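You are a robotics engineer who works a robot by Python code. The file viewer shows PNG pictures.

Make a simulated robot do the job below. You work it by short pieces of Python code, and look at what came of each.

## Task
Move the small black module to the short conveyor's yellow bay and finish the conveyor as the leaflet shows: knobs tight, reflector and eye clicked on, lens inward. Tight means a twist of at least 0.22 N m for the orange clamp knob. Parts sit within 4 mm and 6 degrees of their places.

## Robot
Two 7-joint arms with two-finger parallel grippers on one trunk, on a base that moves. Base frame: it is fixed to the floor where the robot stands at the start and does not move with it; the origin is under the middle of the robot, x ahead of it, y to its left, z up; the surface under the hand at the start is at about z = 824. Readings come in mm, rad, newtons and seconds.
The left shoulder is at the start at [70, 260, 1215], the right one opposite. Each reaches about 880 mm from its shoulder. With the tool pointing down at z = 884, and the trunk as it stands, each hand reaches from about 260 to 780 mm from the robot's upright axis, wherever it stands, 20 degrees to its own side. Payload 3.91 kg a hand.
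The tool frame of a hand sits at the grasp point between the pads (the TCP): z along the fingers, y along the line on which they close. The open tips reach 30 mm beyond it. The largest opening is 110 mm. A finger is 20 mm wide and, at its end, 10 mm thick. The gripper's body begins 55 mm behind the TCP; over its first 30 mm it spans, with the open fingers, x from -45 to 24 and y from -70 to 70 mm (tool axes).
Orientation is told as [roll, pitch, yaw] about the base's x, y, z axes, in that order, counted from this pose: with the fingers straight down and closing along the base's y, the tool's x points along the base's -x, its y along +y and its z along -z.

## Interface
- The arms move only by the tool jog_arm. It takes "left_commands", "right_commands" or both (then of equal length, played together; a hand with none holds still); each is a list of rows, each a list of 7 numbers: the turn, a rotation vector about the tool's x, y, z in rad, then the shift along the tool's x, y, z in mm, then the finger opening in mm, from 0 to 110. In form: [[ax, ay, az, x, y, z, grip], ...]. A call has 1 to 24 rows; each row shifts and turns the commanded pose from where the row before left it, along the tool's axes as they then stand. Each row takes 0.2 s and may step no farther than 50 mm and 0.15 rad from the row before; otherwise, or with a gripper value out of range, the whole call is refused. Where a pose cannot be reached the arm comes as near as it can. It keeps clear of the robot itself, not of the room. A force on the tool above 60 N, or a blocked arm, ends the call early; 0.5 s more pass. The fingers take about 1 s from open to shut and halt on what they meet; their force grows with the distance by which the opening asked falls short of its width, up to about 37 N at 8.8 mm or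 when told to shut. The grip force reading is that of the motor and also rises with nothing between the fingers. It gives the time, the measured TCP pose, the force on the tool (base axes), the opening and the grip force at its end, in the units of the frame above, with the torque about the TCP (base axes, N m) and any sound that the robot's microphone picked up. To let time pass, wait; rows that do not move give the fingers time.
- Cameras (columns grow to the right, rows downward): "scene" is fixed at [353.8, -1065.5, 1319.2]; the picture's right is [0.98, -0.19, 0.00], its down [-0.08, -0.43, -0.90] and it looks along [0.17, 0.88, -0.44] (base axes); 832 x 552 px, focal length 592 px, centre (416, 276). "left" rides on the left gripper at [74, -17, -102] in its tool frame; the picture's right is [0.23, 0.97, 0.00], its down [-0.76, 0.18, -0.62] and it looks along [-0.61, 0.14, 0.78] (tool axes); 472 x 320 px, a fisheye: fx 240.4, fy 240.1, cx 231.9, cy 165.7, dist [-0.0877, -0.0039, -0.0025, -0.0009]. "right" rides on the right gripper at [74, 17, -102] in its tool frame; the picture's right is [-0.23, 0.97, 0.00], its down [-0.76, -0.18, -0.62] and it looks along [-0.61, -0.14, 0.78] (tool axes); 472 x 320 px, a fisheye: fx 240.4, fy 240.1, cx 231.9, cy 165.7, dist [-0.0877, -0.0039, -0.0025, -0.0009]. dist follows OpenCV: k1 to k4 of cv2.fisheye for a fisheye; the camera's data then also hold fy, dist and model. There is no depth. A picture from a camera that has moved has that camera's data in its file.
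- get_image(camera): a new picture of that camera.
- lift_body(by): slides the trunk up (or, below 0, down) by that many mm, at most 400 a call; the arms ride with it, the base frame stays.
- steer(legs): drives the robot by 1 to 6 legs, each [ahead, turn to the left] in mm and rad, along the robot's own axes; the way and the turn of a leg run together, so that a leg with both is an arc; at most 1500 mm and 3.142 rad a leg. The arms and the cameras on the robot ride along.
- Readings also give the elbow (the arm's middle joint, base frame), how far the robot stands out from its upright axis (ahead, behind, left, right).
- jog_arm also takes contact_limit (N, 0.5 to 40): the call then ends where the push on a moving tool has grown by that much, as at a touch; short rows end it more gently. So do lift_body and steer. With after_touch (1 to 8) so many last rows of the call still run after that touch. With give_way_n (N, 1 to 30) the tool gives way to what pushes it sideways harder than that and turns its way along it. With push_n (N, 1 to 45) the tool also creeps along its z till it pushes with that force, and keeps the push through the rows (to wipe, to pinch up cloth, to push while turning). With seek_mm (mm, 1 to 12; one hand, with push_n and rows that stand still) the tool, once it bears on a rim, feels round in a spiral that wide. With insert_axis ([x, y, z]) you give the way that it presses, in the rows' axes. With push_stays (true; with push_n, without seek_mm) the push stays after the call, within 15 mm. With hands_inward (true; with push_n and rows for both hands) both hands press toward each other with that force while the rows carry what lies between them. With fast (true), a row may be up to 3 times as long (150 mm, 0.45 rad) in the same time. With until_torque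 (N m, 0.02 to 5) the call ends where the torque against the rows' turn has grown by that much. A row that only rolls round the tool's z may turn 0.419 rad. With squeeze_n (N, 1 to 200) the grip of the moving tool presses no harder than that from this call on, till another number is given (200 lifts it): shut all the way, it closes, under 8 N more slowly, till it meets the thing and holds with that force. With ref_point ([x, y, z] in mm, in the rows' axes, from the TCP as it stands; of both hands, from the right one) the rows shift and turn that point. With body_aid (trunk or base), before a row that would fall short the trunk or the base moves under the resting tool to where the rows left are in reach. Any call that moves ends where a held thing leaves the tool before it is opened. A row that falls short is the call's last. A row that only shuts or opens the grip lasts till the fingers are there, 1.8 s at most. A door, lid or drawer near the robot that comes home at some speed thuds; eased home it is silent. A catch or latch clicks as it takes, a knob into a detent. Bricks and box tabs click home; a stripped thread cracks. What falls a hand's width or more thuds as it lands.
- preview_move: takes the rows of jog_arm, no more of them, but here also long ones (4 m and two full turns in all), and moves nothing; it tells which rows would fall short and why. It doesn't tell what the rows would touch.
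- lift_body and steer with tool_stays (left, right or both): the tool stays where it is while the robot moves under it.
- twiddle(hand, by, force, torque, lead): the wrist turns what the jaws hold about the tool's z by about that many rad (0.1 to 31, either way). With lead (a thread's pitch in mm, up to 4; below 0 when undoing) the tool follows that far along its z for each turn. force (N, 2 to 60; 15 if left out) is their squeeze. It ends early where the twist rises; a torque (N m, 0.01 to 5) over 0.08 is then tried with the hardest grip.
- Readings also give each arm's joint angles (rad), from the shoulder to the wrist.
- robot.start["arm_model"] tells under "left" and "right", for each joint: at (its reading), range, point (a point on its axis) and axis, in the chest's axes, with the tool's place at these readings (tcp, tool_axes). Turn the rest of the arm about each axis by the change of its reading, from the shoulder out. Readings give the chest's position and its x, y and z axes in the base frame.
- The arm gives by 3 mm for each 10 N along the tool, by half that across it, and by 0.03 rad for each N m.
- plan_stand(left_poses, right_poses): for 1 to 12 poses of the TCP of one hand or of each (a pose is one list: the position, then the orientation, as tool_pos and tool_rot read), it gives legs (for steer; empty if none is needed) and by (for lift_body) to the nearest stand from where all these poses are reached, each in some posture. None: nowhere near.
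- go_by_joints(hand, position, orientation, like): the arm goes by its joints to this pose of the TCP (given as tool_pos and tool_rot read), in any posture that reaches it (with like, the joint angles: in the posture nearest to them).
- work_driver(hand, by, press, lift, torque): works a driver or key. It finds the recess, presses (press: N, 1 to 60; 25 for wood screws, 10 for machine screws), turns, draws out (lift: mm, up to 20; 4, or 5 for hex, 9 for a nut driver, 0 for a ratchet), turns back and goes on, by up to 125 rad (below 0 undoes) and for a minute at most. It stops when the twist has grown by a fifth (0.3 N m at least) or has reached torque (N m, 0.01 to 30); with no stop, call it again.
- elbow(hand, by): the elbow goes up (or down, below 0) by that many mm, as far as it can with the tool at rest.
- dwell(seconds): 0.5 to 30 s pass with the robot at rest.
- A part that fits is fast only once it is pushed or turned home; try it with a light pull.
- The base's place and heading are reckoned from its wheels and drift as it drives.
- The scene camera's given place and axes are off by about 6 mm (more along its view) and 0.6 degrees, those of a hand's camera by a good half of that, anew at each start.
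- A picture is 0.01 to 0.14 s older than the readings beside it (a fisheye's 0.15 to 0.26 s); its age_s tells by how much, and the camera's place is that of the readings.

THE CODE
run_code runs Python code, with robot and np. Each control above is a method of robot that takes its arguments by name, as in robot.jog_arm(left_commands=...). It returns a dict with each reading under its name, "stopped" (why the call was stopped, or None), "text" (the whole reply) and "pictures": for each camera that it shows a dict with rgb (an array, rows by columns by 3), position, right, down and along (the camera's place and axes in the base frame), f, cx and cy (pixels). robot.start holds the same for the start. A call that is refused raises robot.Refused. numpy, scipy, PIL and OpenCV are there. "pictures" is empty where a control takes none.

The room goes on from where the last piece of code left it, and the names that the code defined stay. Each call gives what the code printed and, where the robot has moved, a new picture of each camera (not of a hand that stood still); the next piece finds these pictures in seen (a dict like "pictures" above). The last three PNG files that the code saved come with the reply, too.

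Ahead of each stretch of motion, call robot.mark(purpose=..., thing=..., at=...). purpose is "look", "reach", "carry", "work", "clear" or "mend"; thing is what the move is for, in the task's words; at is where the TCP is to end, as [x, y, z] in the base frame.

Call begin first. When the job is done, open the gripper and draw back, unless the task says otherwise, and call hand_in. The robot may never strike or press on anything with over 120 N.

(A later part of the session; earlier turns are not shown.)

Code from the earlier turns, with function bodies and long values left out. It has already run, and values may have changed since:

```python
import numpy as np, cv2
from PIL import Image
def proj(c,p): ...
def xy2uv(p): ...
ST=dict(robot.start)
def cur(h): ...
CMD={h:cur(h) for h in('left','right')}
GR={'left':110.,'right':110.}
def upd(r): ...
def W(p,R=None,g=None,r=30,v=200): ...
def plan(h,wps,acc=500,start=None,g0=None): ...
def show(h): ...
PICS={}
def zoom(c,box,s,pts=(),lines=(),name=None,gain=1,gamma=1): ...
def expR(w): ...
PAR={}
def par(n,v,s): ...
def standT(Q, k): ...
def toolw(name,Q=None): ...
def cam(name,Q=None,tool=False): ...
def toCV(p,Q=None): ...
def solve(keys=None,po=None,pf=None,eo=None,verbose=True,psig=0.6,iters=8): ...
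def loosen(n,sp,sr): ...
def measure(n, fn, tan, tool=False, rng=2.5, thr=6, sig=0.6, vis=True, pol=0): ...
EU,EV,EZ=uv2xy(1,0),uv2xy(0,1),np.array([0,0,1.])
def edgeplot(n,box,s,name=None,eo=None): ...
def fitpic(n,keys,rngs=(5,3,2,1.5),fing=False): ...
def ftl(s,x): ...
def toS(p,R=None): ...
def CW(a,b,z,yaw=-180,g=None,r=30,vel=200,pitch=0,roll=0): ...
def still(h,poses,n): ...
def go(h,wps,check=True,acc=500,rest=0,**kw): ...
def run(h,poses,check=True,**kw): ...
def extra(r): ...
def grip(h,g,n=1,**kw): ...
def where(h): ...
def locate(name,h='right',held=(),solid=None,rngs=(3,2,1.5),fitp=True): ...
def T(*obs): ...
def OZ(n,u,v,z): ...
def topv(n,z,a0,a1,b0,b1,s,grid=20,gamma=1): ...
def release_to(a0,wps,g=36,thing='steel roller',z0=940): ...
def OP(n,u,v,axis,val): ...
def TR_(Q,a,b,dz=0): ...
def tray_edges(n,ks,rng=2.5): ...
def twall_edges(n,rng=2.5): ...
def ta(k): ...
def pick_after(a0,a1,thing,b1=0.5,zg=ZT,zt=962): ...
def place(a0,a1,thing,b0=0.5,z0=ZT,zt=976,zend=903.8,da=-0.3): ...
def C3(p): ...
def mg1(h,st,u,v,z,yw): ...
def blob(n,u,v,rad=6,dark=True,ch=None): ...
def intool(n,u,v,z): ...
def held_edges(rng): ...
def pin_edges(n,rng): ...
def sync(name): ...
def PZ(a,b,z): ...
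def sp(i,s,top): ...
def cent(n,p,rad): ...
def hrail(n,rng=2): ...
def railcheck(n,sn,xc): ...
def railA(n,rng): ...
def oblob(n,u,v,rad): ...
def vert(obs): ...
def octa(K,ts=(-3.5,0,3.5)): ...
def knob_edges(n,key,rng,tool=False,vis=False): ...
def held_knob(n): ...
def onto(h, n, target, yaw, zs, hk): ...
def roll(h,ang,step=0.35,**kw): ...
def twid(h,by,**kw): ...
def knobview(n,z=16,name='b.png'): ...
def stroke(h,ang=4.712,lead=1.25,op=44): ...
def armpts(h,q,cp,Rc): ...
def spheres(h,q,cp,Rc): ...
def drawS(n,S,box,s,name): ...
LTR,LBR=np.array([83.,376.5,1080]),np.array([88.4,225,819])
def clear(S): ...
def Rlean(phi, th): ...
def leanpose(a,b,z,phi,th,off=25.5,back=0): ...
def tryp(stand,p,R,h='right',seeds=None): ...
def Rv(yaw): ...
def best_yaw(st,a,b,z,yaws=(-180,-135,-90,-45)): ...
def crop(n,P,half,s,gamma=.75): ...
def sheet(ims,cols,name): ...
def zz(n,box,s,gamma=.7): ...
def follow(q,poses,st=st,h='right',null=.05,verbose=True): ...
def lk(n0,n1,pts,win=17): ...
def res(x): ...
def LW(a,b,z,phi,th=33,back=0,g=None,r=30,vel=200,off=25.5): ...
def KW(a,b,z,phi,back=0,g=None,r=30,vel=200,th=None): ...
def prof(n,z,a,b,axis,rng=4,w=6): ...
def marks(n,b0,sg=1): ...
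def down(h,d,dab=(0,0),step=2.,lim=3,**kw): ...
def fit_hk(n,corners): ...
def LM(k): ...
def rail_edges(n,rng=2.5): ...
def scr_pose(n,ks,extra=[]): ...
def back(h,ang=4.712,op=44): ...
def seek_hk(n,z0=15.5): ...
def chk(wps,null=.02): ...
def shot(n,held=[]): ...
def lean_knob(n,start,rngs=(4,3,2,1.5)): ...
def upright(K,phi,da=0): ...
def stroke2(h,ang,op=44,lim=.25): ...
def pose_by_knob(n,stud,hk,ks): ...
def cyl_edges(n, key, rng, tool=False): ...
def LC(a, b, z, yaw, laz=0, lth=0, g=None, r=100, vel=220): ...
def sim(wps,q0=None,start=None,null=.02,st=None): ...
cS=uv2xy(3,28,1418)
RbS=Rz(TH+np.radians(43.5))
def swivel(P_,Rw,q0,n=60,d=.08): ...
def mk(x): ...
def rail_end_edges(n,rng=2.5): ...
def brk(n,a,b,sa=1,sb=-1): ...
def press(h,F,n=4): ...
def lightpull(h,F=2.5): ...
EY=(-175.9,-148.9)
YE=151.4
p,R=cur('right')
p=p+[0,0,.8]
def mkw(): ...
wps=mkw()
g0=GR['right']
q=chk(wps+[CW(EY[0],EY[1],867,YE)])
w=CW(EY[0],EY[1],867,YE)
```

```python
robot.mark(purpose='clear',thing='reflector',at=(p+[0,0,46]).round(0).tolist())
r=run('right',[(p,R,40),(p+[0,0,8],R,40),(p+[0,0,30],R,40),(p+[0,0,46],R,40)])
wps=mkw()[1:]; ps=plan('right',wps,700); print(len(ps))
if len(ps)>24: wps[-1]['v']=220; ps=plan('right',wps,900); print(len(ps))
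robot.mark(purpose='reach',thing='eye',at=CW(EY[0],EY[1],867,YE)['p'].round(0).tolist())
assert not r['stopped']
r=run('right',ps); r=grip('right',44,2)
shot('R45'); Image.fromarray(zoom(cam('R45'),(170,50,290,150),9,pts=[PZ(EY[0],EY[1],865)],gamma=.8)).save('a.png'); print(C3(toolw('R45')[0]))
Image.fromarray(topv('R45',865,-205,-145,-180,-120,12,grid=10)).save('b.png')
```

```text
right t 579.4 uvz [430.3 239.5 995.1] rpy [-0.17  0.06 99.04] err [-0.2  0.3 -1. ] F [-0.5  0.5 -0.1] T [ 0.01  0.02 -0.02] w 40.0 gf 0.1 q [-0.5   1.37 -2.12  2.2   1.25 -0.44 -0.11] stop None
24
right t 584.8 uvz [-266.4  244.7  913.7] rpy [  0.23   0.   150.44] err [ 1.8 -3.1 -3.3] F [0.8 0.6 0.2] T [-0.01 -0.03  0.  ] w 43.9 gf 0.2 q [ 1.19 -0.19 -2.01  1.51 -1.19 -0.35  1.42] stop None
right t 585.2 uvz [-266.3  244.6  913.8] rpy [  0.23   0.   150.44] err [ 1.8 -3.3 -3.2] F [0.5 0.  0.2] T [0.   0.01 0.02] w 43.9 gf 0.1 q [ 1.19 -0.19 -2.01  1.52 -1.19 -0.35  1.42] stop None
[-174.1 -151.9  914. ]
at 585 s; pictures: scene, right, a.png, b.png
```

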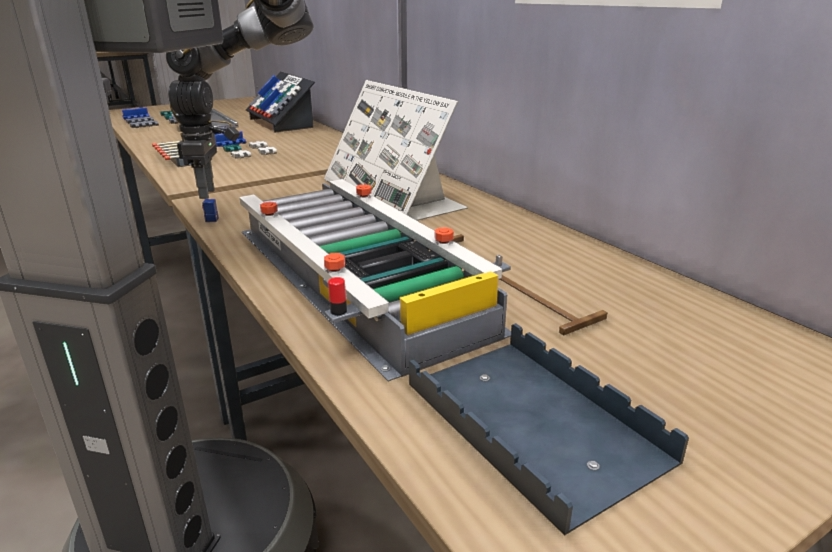

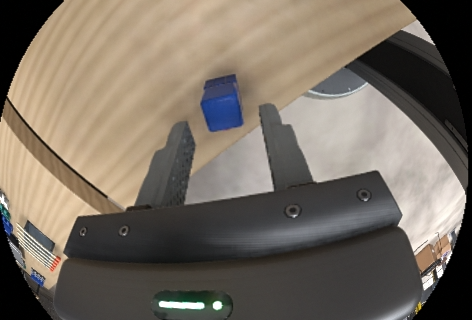

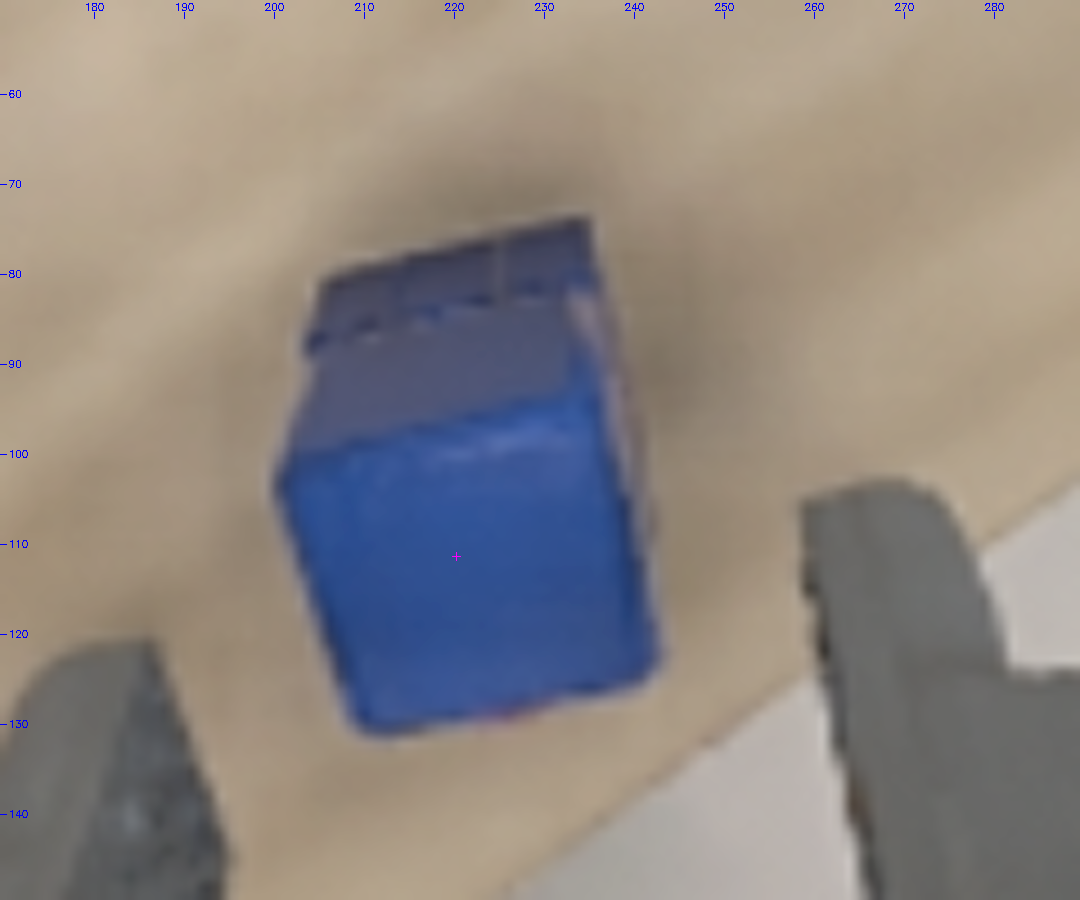

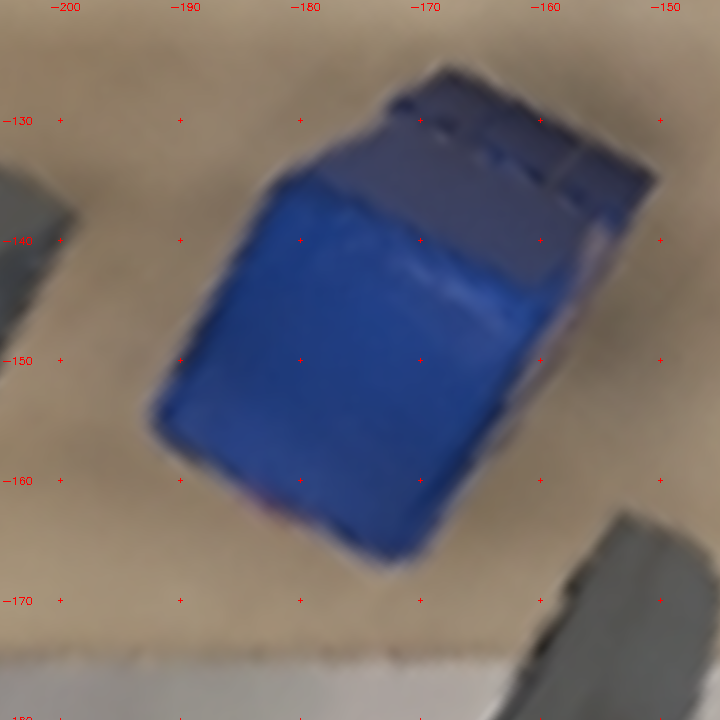

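```python
def box_edges(n,key,rng,tool=False,sides=True):
    # x,y,ang (direction toward the camera side),ztop,zbot,half
    K=PAR[key]; F=(lambda X:X) if tool else (lambda X:PZ(X[:,0],X[:,1],X[:,2])); Dn=(lambda t:t) if tool else (lambda t:t[:,:1]*EU+t[:,1:2]*EV)
    def pts(Q,s,t,zi):
        k=Q[key]; e=np.array([np.cos(k[2]),np.sin(k[2])]); f=np.array([-e[1],e[0]]); xy=k[:2]+np.outer(s,e)*k[5]+np.outer(t,f)*k[5]; return F(np.c_[xy,k[zi]+0*s])
    e=np.array([np.cos(K[2]),np.sin(K[2]),0]); f=np.array([-e[1],e[0],0]); E=[]; L=np.linspace(-.75,.75,7); o=np.ones(7); L2=np.array([-.8,-.7,-.6,-.5,.5,.6,.7,.8])
    for s,t,zi,tn in [(o,L,4,f),(-np.ones(8),L2,3,f)]+([(L,o,3,e),(L,-o,3,e)] if sides else []):
        E+=measure(n,lambda Q,c,s=s,t=t,zi=zi:pts(Q,s,t,zi),Dn(np.tile(tn,(len(s),1))),tool,rng,thr=8,sig=.5,vis=False)
    return E
print(OZ('R45',205.5,80.5,817),OZ('R45',235,73.3,817))
par('eye',[-175.9,-150.5,np.radians(61),864.5,817,12],[3,3,.1,1,1,.5])
for rng in(3,2,1.5):
    E=box_edges('R45','eye',rng); sd=solve(['eye'],po=[],pf=[],eo=E,verbose=False)
print(PAR['eye'],np.degrees(PAR['eye'][2]),sd['eye']); edgeplot('R45',(185,60,265,140),10,'a.png',eo=E)
```

```text
[-181.7 -133.6  817. ] [-158.6 -145.6  817. ]
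[-176.015 -150.835    1.074  865.031  816.821   12.81 ] 61.55010788838493 [0.251 0.232 0.011 0.726 0.859 0.124]
at 585 s; pictures: a.png
```

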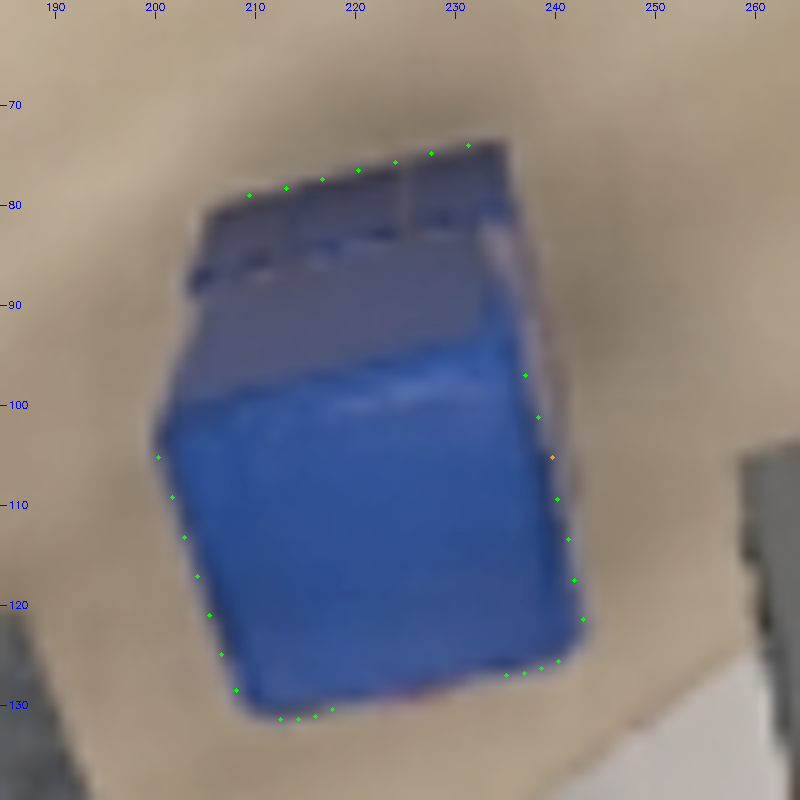

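```python
sync('R45')
wps=[CW(-176.0,-150.5,867,151.55,g=39,vel=90)]
r=go('right',wps); r=grip('right',0); r=grip('right',0,1)
shot('R46')
par('he',[0,0,0,2,50,12.85],[2,1,.05,1.5,1.5,.15])
for rng in(4,3,2,1.5):
    E=box_edges('R46','he',rng,True,sides=False); sd=solve(['he'],po=[],pf=[],eo=E,verbose=False)
print(PAR['he'],sd['he']); edgeplot('R46',(170,70,290,190),7,'a.png',eo=E); print(intool('R46',*proj(cam('R46',tool=True),np.array([12.9,0,50.])).ravel(),50))
```

```text
right t 586.5 uvz [-269.1  246.4  867.2] rpy [  0.34   0.   150.55] err [-0.8  0.1  0.2] F [ 1.   0.4 -0.8] T [-0.03  0.01  0.03] w 39.9 gf 0.0 q [ 1.11 -0.21 -2.07  1.36 -1.1  -0.36  1.29] stop None
right t 587.3 uvz [-269.2  246.1  867.1] rpy [ -0.23  -0.06 150.49] err [-0.9 -0.1  0.1] F [ 0.7 -0.1 -0.2] T [-0.02  0.04  0.04] w 25.2 gf 36.7 q [ 1.11 -0.2  -2.07  1.37 -1.09 -0.37  1.3 ] stop None
right t 587.6 uvz [-269.1  246.2  867.1] rpy [ -0.23  -0.06 150.49] err [-0.8 -0.   0.1] F [ 0.4 -0.5  0.3] T [-0.02  0.02  0.  ] w 25.2 gf 37.5 q [ 1.11 -0.2  -2.07  1.37 -1.09 -0.37  1.3 ] stop None
[-0.492  0.    -0.003  1.993 49.899 12.847] [0.516 1.    0.012 0.705 1.328 0.146]
[12.9  0.  50. ]
at 588 s; pictures: scene, right, a.png
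```

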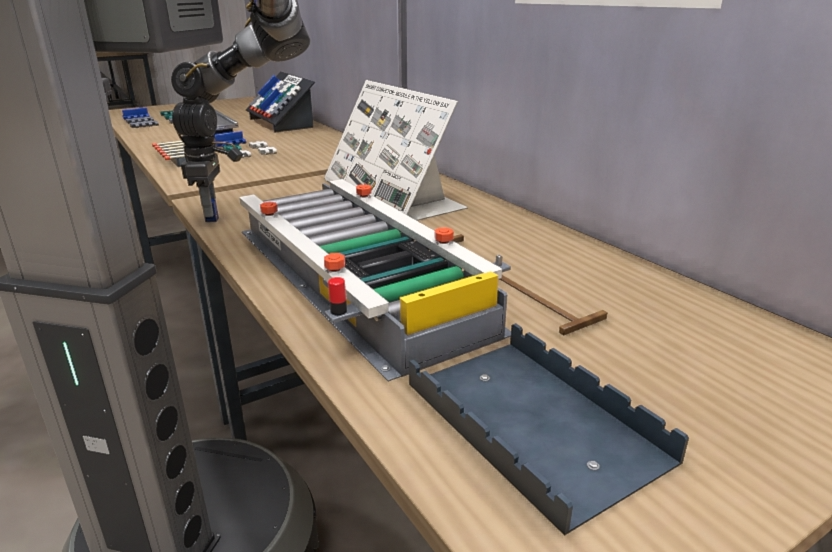

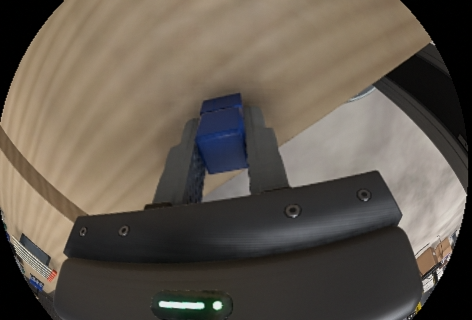

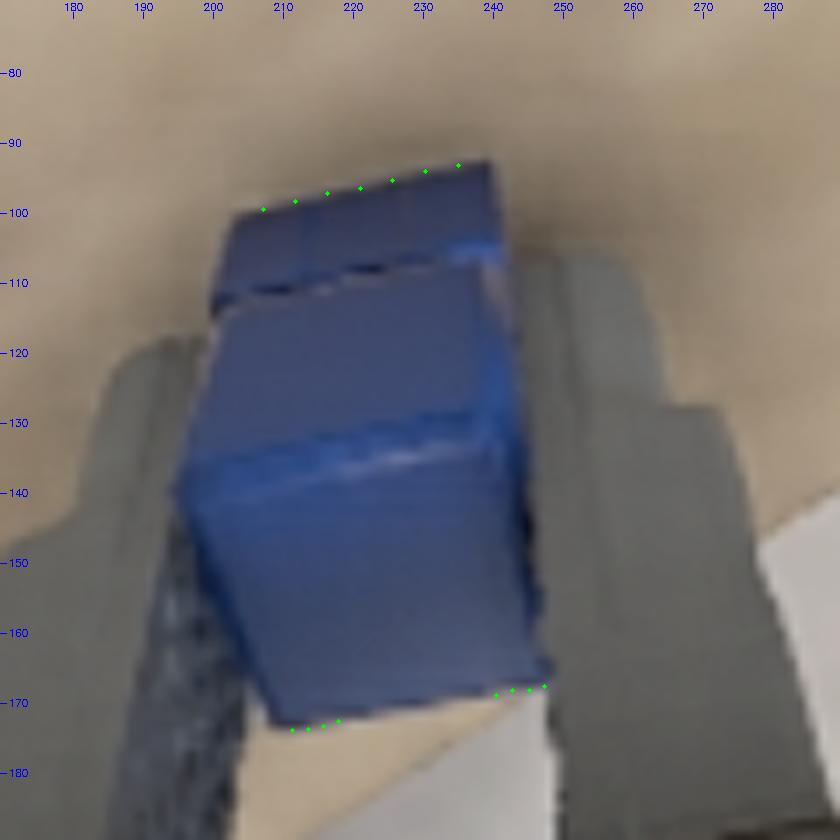

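```python
p,R=CMD['right']
wps=[W(p+[0,0,118],None,None,r=45,v=220),CW(-10,55,1008,160,r=110,vel=220),CW(230,150,1008,170,r=130,vel=220),CW(524.0,147,1003,180,vel=220)]
q=chk(wps+[CW(524,147,947,180)]); print(sim(wps),len(plan('right',wps,750)))
assert len(plan('right',wps,750))<=24
robot.mark(purpose='carry',thing='eye',at=CW(524.3,146.5,949,180)['p'].round(0).tolist())
r=go('right',wps,acc=750); r=grip('right',0,2)
shot('R47',[([-15,-15,0],[15,15,52])])
Image.fromarray(zoom(cam('R47'),(150,20,310,150),7,pts=[PZ(524.6,146.2,916),PZ(524.6,146.2,898.5)],gamma=1)).save('a.png'); print(C3(toolw('R47')[0]))
```

```text
0 [-176.  -150.5  985. ] [ 1.33 -0.2  -1.94  1.68 -1.28 -0.27  1.58] err 0.0 margin 0.19(j5) {'wall': 417, 'leaf': 321, 'table': 118}
1 [ -10.   55. 1008.] [ 1.5   0.5  -2.11  2.14 -1.11 -0.35  1.12] err 0.0 margin 0.20(j5) {'wall': 243, 'leaf': 205, 'table': 224}
2 [ 230.  150. 1008.] [ 1.51  1.35 -2.19  2.23 -1.01 -0.41  0.14] err 0.0 margin 0.23(j4) {'wall': 222, 'leaf': 160, 'table': 244}
3 [ 524.  147. 1003.] [ 1.36  2.05 -2.16  1.85 -0.79 -0.1  -1.08] err 0.0 margin 0.28(j4) {'wall': 272, 'leaf': 194, 'table': 240}
4 [524. 147. 947.] [ 1.41  1.91 -2.44  1.74 -0.55 -0.09 -1.06] err 0.0 margin 0.12(j3) {'wall': 272, 'leaf': 392, 'table': 183}
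25 rows: every row is in reach
(array([ 1.334,  2.044, -2.156,  1.849, -0.773, -0.092, -1.072]), np.float64(0.17211895068102767), np.float64(5.272572096833888e-13), 23, np.float64(0.20290159668357055)) 22
  | heard: thud / stopped in row 15 (right hand): the held thing left the tool; the commanded pose is now the measured one
right t 591.0 uvz [  74.9  513.5 1008.5] rpy [  -0.57   -0.11 -193.57] err [0. 0. 0.] F [-0.9  0.  -0.1] T [-0.02 -0.06 -0.01] w 0.1 gf 29.2 q [ 1.42  1.16 -2.09  2.3  -1.08 -0.46  0.45] stop stopped in row 15 (right hand): the held thing left the tool; the commanded pose is now the measured one
right t 592.1 uvz [  80.5  513.5 1007.9] rpy [  -0.69   -0.34 -193.57] err [ 5.6 -0.  -0.6] F [ 0.3 -0.6  0.2] T [-0.02  0.02  0.02] w 0.1 gf 29.2 q [ 1.42  1.16 -2.09  2.3  -1.08 -0.46  0.46] stop None
[ 167.3  123.  1007.8]
at 592 s; pictures: scene, right, a.png
```

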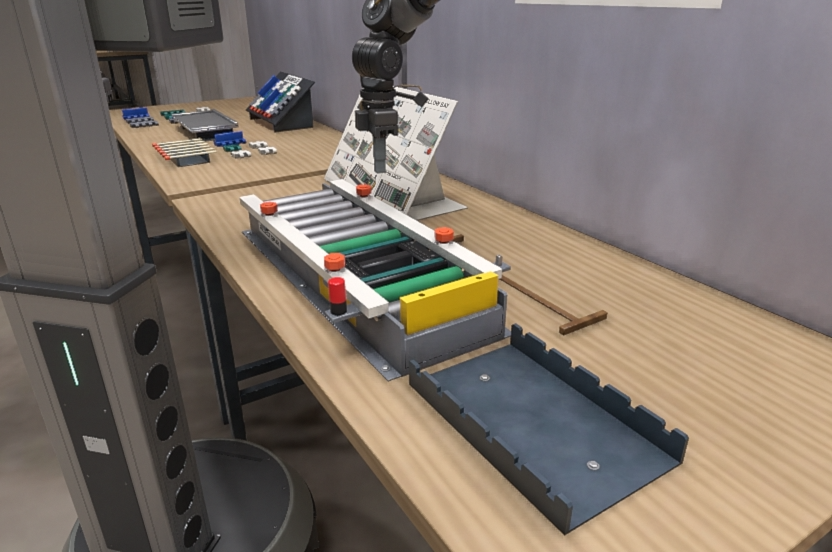

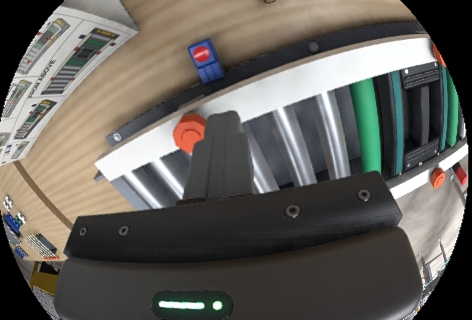

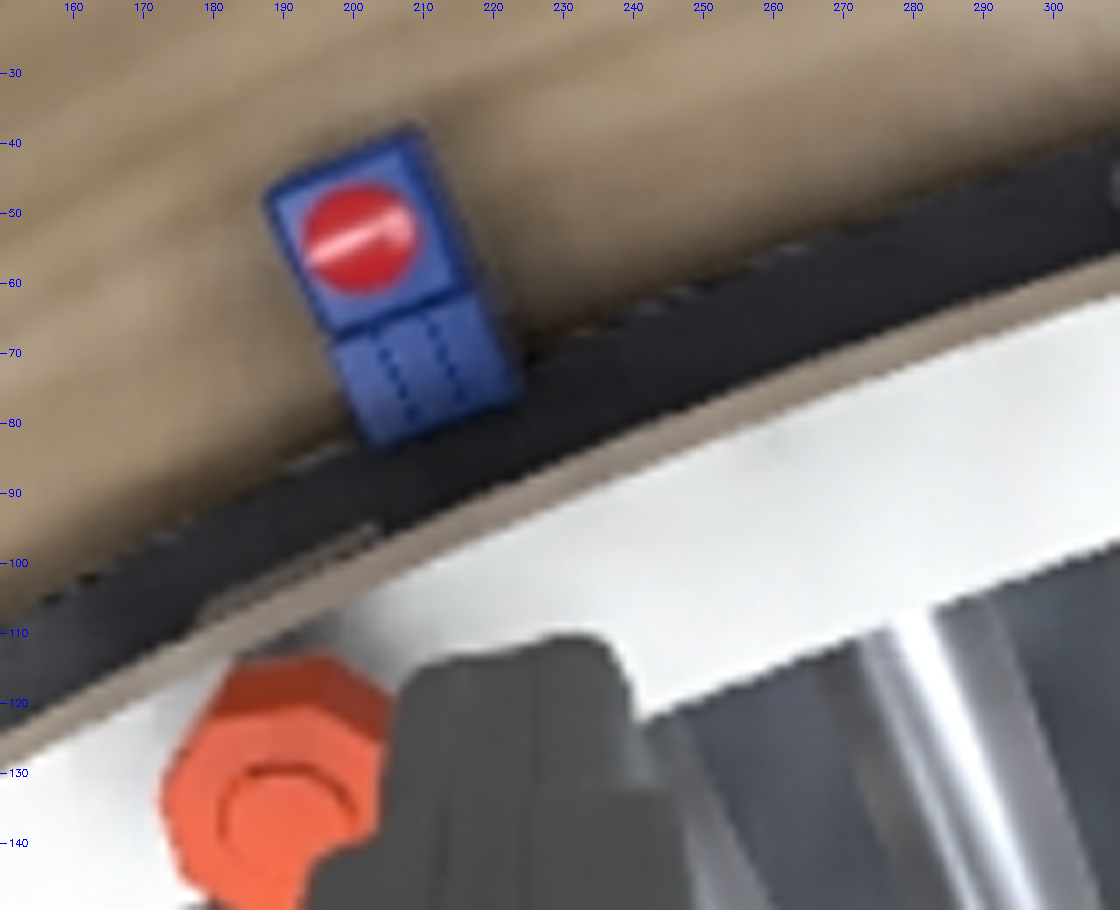

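```python
PICS['R47']['held']=[]
ex=[]
loosen('R47',3,.006)
# the far-left knob and the rails fix the hand's pose
for rng in(4,3,2):
    c=PICS['R47']; S0=c['solid']; c['solid']=dict(rollers=[],module=0,extra=[([a-19,b-19,14],[a+19,b+19,46]) for a in(125,425.5) for b in(104,-104)]); E=[]
    aa=np.arange(0,420,12.)
    for b in(87.7,119.7,-87.7,-119.7): E+=measure('R47',lambda Q,c,b=b:PZ(aa,b+0*aa,914.3),EU,rng=rng,thr=25,sig=.6)
    c['solid']=S0; sd=solve(['pic_R47'],po=[('R47',lambda Q:PZ(124.9,103.7,935.3),np.array([190.3,135.8]))],pf=[],eo=E,verbose=rng==2)
print(C3(toolw('R47')[0]),xy2uv(PAR['pic_R47'][:3]).round(2),sd['pic_R47'].round(3))
Image.fromarray(topv('R47',843,125,205,120,200,10,grid=10,gamma=.8)).save('a.png')
Image.fromarray(topv('R47',820,40,300,100,260,4,grid=20,gamma=.8)).save('b.png')
Image.fromarray(topv('R21',832,180,420,140,300,4,grid=20,gamma=.8)).save('c.png')
print(LBR,LTR,C3(cam('R47')['position']))
```

```text
it 0 n 62 median |r| 0.11 prior 0.8
[ 168.2  122.2 1007.5] [ 0.92 -0.89 -0.28] [0.6   0.777 1.134 0.004 0.005 0.002]
[ 88.4 225.  819. ] [  83.   376.5 1080. ] [ 204.4  185.8 1107.3]
at 592 s; pictures: a.png, b.png, c.png
```

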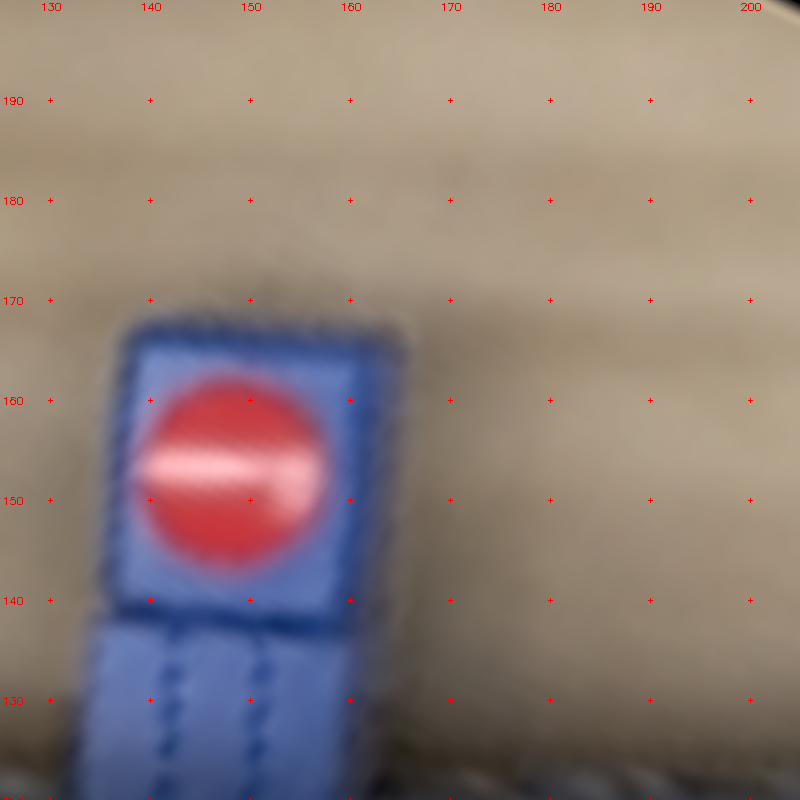

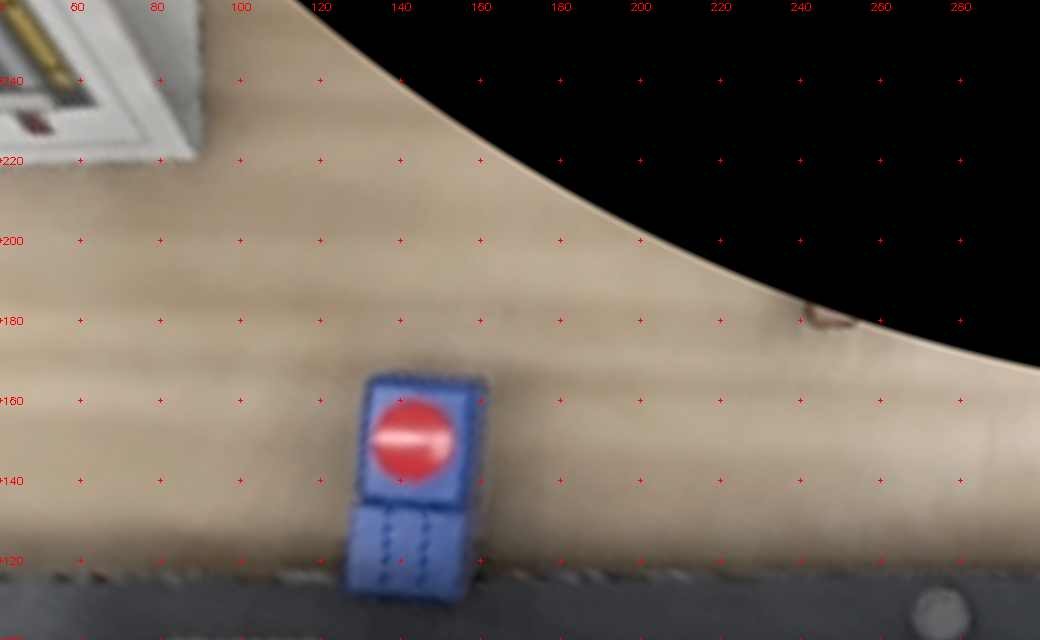

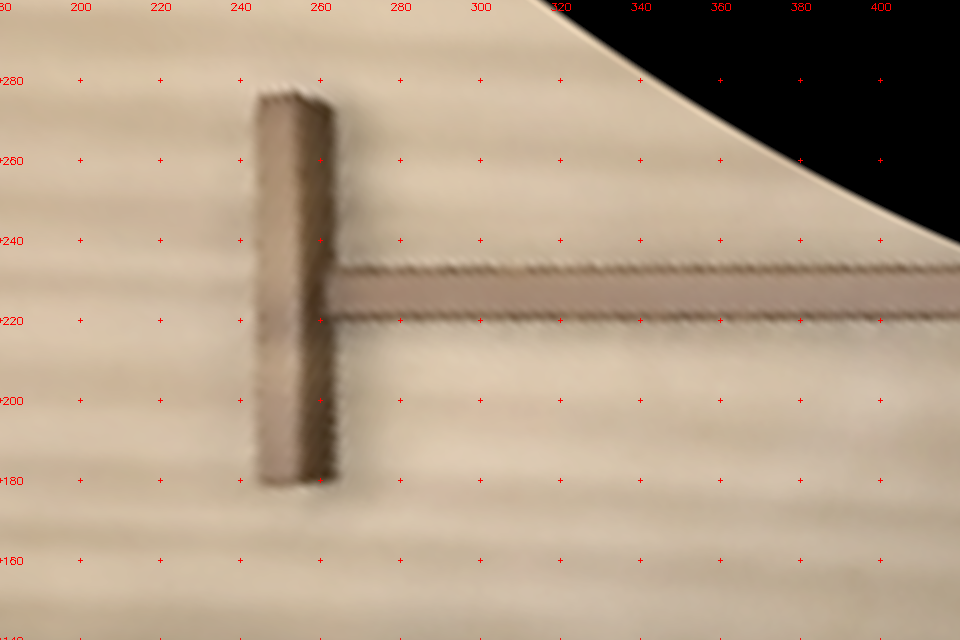

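```python
SD2=[[1.4,1.2,-2.1,2.2,-1.0,-.4,.4],[.5,1.5,-1.2,1.8,-.5,-.2,0],[1.0,2.0,-2.0,2.0,-.6,-.2,-.9],[-.3,1.5,-1.7,2.0,1.0,-.3,-1],[1.8,2.2,-2.2,2,-.5,-.8,-1]]
for th1 in(35,40,45,50):
    print('lean',th1)
    for sh in(43.5,25,5):
        st=(3,28,sh,1417); o=[]
        for nm,(p_,R_) in dict(pick=leanpose(149,153,830,-5,-th1,off=25),pre=leanpose(149,153,830,-5,-th1,off=25,back=80),put=leanpose(524.6,146.2,932.5,0,90-th1,off=25),hov=leanpose(524.6,146.2,975,0,90-th1,off=25,back=30)).items():
            r_=tryp(st,p_,R_,seeds=SD2); o.append('%s %5.2f(j%d) %s leaf%d'%(nm,r_[0],r_[2],r_[1].round(1).tolist(),r_[3]['leaf']))
        print('  ',sh,*o,sep='\n      ')
```

```text
lean 35
  
      43.5
      pick  0.58(j3) [1.0, 0.8, -2.0, 1.2, -0.9, 0.5, -0.4] leaf27
      pre  0.47(j5) [1.2, 0.9, -2.1, 1.2, -1.0, 0.6, -0.4] leaf21
      put  0.06(j5) [-1.0, 1.2, -0.9, 1.7, 1.4, -0.5, -1.7] leaf418
      hov -0.64(j1) [-1.2, 1.2, -0.8, 1.9, 1.5, -0.4, -1.8] leaf401
  
      25
      pick  0.34(j3) [1.1, 0.3, -2.2, 0.7, -1.0, 0.8, -0.5] leaf27
      pre  0.23(j3) [1.3, 0.3, -2.3, 0.7, -1.1, 0.9, -0.5] leaf21
      put  0.33(j5) [-0.3, 1.3, -1.2, 1.8, 1.1, -0.6, -1.8] leaf418
      hov  0.14(j5) [-0.4, 1.5, -1.3, 2.1, 1.3, -0.6, -2.0] leaf440
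  
      5
      pick -2.37(j3) [1.1, -0.1, -2.6, 0.3, -0.0, 1.4, 0.3] leaf23
      pre -2.30(j3) [1.2, -0.1, -2.6, 0.3, -0.0, 1.5, 0.3] leaf27
      put  0.69(j4) [0.6, 1.2, -1.8, 1.8, 0.7, -0.6, -1.8] leaf418
      hov  0.46(j4) [0.6, 1.3, -1.8, 2.1, 0.7, -0.7, -1.9] leaf440
lean 40
  
      43.5
      pick  0.54(j3) [1.0, 0.8, -2.0, 1.1, -0.9, 0.7, -0.4] leaf16
      pre  0.44(j3) [1.2, 0.8, -2.1, 1.0, -1.0, 0.8, -0.5] leaf7
      put  0.05(j5) [-0.9, 1.3, -1.1, 1.8, 1.4, -0.6, -1.6] leaf417
      hov -0.61(j1) [-1.2, 1.3, -0.9, 2.0, 1.5, -0.5, -1.7] leaf420
  
      25
      pick  0.09(j3) [1.1, 0.2, -2.5, 0.6, -0.8, 1.1, -0.4] leaf16
      pre -0.37(j3) [1.2, 0.2, -2.6, 0.6, -0.8, 1.3, -0.4] leaf7
      put  0.45(j5) [-0.2, 1.4, -1.4, 1.9, 1.0, -0.6, -1.7] leaf417
      hov  0.26(j5) [-0.2, 1.5, -1.5, 2.1, 1.2, -0.6, -1.8] leaf440
  
      5
      pick -2.34(j3) [1.1, -0.1, -2.6, 0.3, -0.0, 1.4, 0.3] leaf26
      pre -2.27(j3) [1.2, -0.1, -2.6, 0.3, 0.0, 1.5, 0.3] leaf31
      put  0.65(j4) [0.7, 1.2, -1.8, 1.9, 0.5, -0.7, -1.7] leaf417
      hov  0.43(j4) [0.8, 1.4, -1.9, 2.1, 0.5, -0.7, -1.8] leaf440
lean 45
  
      43.5
      pick  0.48(j3) [1.0, 0.7, -2.1, 0.9, -1.0, 0.9, -0.5] leaf6
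      pre  0.29(j3) [1.2, 0.7, -2.3, 0.8, -1.0, 1.0, -0.6] leaf3
      put  0.09(j5) [-0.7, 1.4, -1.3, 1.8, 1.4, -0.6, -1.5] leaf416
      hov -0.56(j2) [1.6, 2.6, -2.6, 2.1, 0.2, -0.3, -1.9] leaf426
  
      25
      pick -0.64(j3) [1.1, 0.2, -2.6, 0.5, -0.6, 1.3, -0.2] leaf11
      pre -1.40(j3) [1.2, 0.2, -2.6, 0.4, -0.4, 1.5, -0.1] leaf-1
      put  0.58(j4) [0.0, 1.5, -1.5, 1.9, 0.9, -0.6, -1.6] leaf416
      hov  0.37(j4) [-0.1, 1.6, -1.5, 2.1, 1.0, -0.6, -1.7] leaf439
  
      5
      pick -2.28(j3) [1.1, -0.1, -2.6, 0.3, 0.0, 1.5, 0.3] leaf32
      pre -2.26(j3) [1.2, -0.1, -2.6, 0.3, 0.0, 1.6, 0.3] leaf39
      put  0.63(j4) [0.8, 1.3, -1.8, 1.9, 0.3, -0.7, -1.6] leaf416
      hov  0.42(j4) [0.9, 1.4, -1.8, 2.1, 0.2, -0.8, -1.6] leaf439
lean 50
  
      43.5
      pick  0.31(j3) [1.0, 0.6, -2.3, 0.7, -0.9, 1.1, -0.5] leaf2
      pre  0.05(j3) [1.1, 0.6, -2.5, 0.7, -0.8, 1.3, -0.5] leaf0
      put  0.19(j5) [-0.5, 1.4, -1.6, 1.8, 1.3, -0.6, -1.4] leaf414
      hov  0.00(j3) [1.5, 2.5, -2.6, 2.1, 0.1, -0.4, -1.8] leaf438
  
      25
      pick -1.06(j3) [0.9, 0.2, -2.6, 0.2, 0.0, 1.6, 0.3] leaf0
      pre -1.18(j3) [1.0, 0.2, -2.6, 0.0, 0.0, 1.8, 0.3] leaf0
      put  0.56(j4) [0.4, 1.5, -1.9, 2.0, 0.7, -0.6, -1.5] leaf414
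      hov  0.35(j4) [-0.0, 1.7, -1.5, 2.2, 0.8, -0.7, -1.5] leaf438
  
      5
      pick -2.25(j3) [1.1, -0.1, -2.6, 0.3, 0.0, 1.6, 0.3] leaf39
      pre -2.29(j3) [1.2, -0.1, -2.6, 0.3, 0.0, 1.7, 0.3] leaf47
      put  0.63(j4) [0.4, 1.2, -1.2, 1.9, -0.1, -0.7, -1.6] leaf414
      hov  0.42(j4) [0.3, 1.4, -1.1, 2.1, -0.2, -0.7, -1.5] leaf438
at 592 s; pictures: none, as the robot has not moved
```

```python
sync('R47'); T1=35
def EW(back,a=149.0,b=153.0,z=830.0,phi=-5,**k): return LW(a,b,z,phi,-T1,back=back,off=25,**k)
wps=[LW(160,160,870,-8,-22,back=60,g=42,r=40,vel=160,off=25),EW(35,vel=90)]
q=chk(wps+[EW(0)])
S=spheres('right',q,cS,RbS); print(sorted([(clear([s])['leaf'],s[2]) for s in S])[:4],sorted([(clear([s])['table'],s[2]) for s in S])[:2])
ps=plan('right',wps); Rs,ts=standT(PAR,2)
for p_,R_,g in ps: print(C3(Rs@(p_+R_@[0,0,30])+ts),round(g),end=' | ')
```

```text
0 [164.4 191.5 948.8] [ 1.3   1.1  -2.04  1.66 -0.92  0.2  -0.14] err 0.0 margin 0.30(j4) {'wall': 197, 'leaf': 70, 'table': 172}
1 [152.  187.3 879.1] [ 1.12  0.87 -2.06  1.22 -0.89  0.56 -0.35] err 0.0 margin 0.50(j3) {'wall': 174, 'leaf': 24, 'table': 76}
2 [150.2 167.3 850.5] [ 1.03  0.84 -2.03  1.19 -0.85  0.53 -0.34] err 0.0 margin 0.51(j3) {'wall': 176, 'leaf': 24, 'table': 47}
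10 rows: every row is in reach
[(26, 'body'), (27, 'body'), (29, 'body'), (34, 'body')] [(45, 'cam'), (61, 'body')]
[167.3 128.2 971.3] 4 | [166.  142.5 957.1] 15 | [164.7 158.1 942. ] 26 | [162.9 171.4 925.4] 36 | [159.4 176.3 902.8] 41 | [155.5 174.3 881.6] 42 | [152.5 171.8 865.4] 42 | [150.5 170.1 854.6] 42 |
at 592 s; pictures: scene
```

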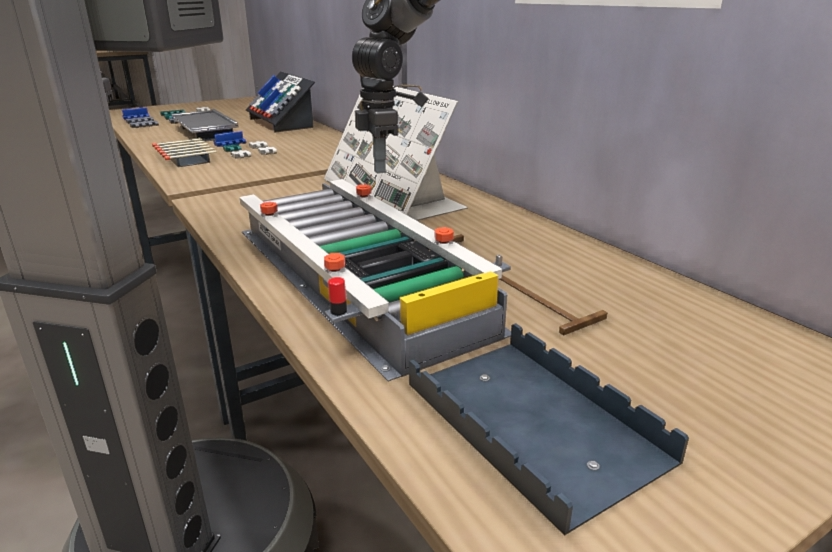

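```python
robot.mark(purpose='mend',thing='eye',at=EW(0)['p'].round(0).tolist())
r=go('right',wps,rest=2)
shot('R48'); 
def eye_corners(a,b,ph,zc=830):
    e=np.array([np.cos(ph),np.sin(ph)]); f=np.array([-e[1],e[0]]); return [PZ(*(np.array([a,b])+s*e+t*f),zc+h) for s in(14,-34) for t in(13,-13) for h in(13,-13)]
Image.fromarray(zoom(cam('R48'),(160,50,300,170),8,pts=eye_corners(149,153,np.radians(85)),gamma=.7)).save('a.png'); print(C3(toolw('R48')[0]))
```

```text
right t 594.2 uvz [ 64.6 578.9 878.8] rpy [  -0.46  -34.89 -186.18] err [-1.5  1.3 -0.3] F [ 0.5  0.5 -0.1] T [ 0.03  0.01 -0.03] w 41.2 gf 0.1 q [ 1.16  0.88 -2.14  1.25 -0.82  0.58 -0.3 ] stop None
[150.8 188.1 878.9]
at 594 s; pictures: scene, right, a.png
```

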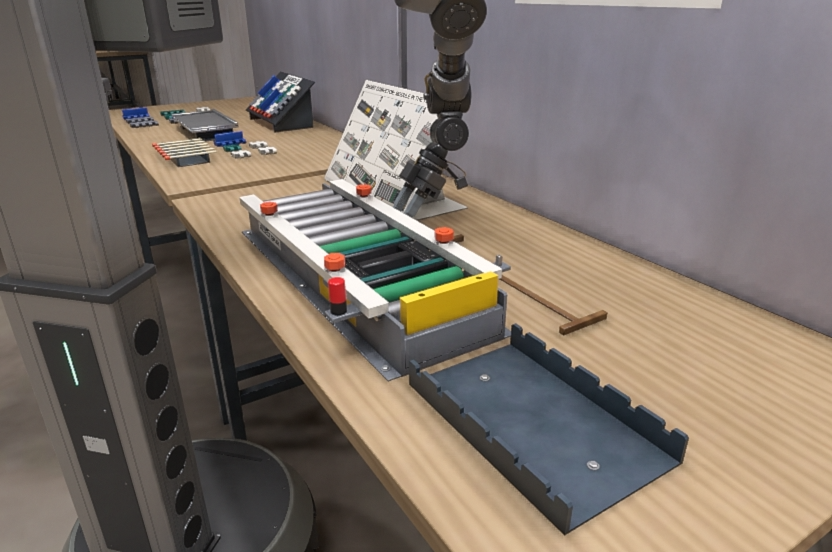

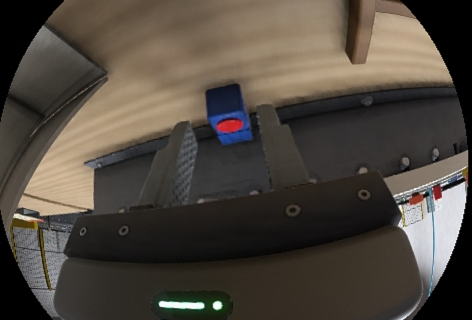

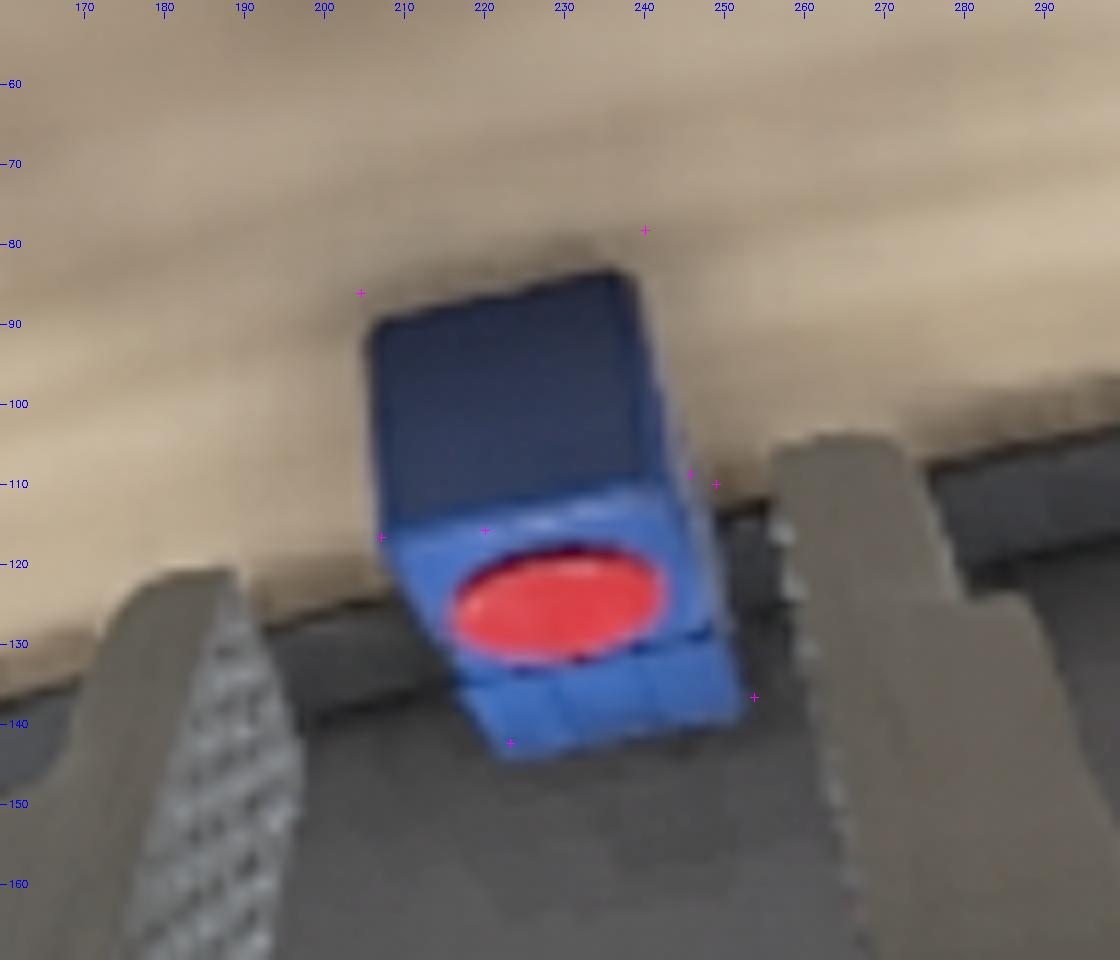

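```python
par('edim',[13,12.9,48,2,34,9.8,14.3,19],[.15,.2,.7,.6,1,.4,.5,1])   # socket half, head half, height, rounding, lens z, lens r, lens x, socket height
def EFRAME(Q,key,R0): return Q[key][:3],expR(Q[key][3:])@R0
def eye_edges(n,key,R0,rng,tool=False,vis=True,skip=()):
    c=cam(n,tool=tool); p,R=EFRAME(PAR,key,R0); o=R.T@(c['position']-p); E=[]; I=np.eye(3)
    def add(name,f,tan,thr=7):
        if name in skip: return
        F=lambda Q,c:(lambda pr:pr[0]+f(Q['edim'],pr[1].T@(c['position']-pr[0]))@pr[1].T)(EFRAME(Q,key,R0))
        E.extend(measure(n,F,np.atleast_2d(tan)@R.T,tool,rng,thr=thr,sig=.5,vis=vis))
    D=PAR['edim']; t=np.linspace(-.7,.7,6)
    def front(nrm,pt): return nrm@(o-pt)>0
    # sharp edges of the socket block: only where they form the outline
    for ax,sg in((0,1),(0,-1),(1,1),(1,-1)):
        nr=I[ax]*sg; td=I[1-ax]
        if front(nr,nr*13)!=front(-I[2],np.zeros(3)): add('foot%d%+d'%(ax,sg),lambda D,o,nr=nr,td=td:nr*D[0]+np.outer(t,td)*D[0],td)
        if front(nr,nr*13)!=front(I[2],I[2]*48):
            def f(D,o,nr=nr,td=td):
                A=nr*(D[1]-D[3])+I[2]*(D[2]-D[3])+np.outer(t,td)*D[1]; m=np.cross(A-o,td); m/=np.linalg.norm(m,axis=1)[:,None]; m*=np.sign(m@(nr+I[2]))[:,None]; return A+m*D[3]
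            add('top%d%+d'%(ax,sg),f,td)
    for sx in(1,-1):
        for sy in(1,-1):
            if front(I[0]*sx,I[0]*sx*13)!=front(I[1]*sy,I[1]*sy*13):
                add('sock%+d%+d'%(sx,sy),lambda D,o,sx=sx,sy=sy:np.array([sx,sy,0])*D[0]+np.outer(np.linspace(3,15,4),I[2]),I[2])
                def f(D,o,sx=sx,sy=sy):
                    A=np.array([sx,sy,0])*(D[1]-D[3])+np.outer(np.linspace(24,43,5),I[2]); m=np.cross(A-o,I[2]); m/=np.linalg.norm(m,axis=1)[:,None]; m*=np.sign(m@np.array([sx,sy,0]))[:,None]; return A+m*D[3]
                add('head%+d%+d'%(sx,sy),f,I[2])
    if o[0]>20:
        an=np.radians(np.arange(0,360,20.)); add('lens',lambda D,o:np.c_[D[6]+0*an,D[5]*np.cos(an),D[4]+D[5]*np.sin(an)],np.c_[0*an,-np.sin(an),np.cos(an)],thr=15)
    return E
ph=np.radians(85); ez=np.cos(ph)*EU+np.sin(ph)*EV; ez=(PZ(np.cos(ph),np.sin(ph),0)-PZ(0,0,0)); RL=np.array([[0,0,1.],np.cross(ez,[0,0,1.]),ez]).T; print(np.linalg.det(RL))
par('eL',np.r_[PZ(145.8,117.5,830),0,0,0],[3,3,1.,.06,.06,.06]); loosen('R48',1.5,.004)
for rng in(4,3,2,1.5):
    E=eye_edges('R47','eL',RL,min(rng,2.5),vis=False)+eye_edges('R48','eL',RL,rng,vis=False); sd=solve(['eL','edim','pic_R48'],po=[],pf=[],eo=E,verbose=rng==1.5)
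pe,Re=EFRAME(PAR,'eL',RL); print('foot',C3(pe),'head',C3(pe+Re@[0,0,34]),'axis az',np.degrees(np.arctan2(*(toCV(pe+Re[:,2])-toCV(pe))[[1,0]])).round(2),'elev',np.degrees(np.arcsin(Re[2,2])).round(2),'roll',np.degrees(np.arcsin(Re[2,1])).round(2),sd['eL'].round(3)); print(PAR['edim'],xy2uv(PAR['pic_R48'][:3]))
edgeplot('R48',(180,65,280,160),8,'a.png',eo=E); edgeplot('R47',(175,25,240,95),9,'b.png',eo=E)
```

```text
1.0000000000001183
it 3 n 115 median |r| 0.165 prior 7.1
foot [145.5 117.7 830.4] head [148.2 151.6 830.2] axis az 85.38 elev -0.39 roll -0.81 [0.333 0.2   0.837 0.008 0.009 0.005]
[12.954 12.746 48.63   1.892 35.188  9.343 14.733 19.   ] [ 0.915  1.473 -0.219]
at 594 s; pictures: a.png, b.png
```

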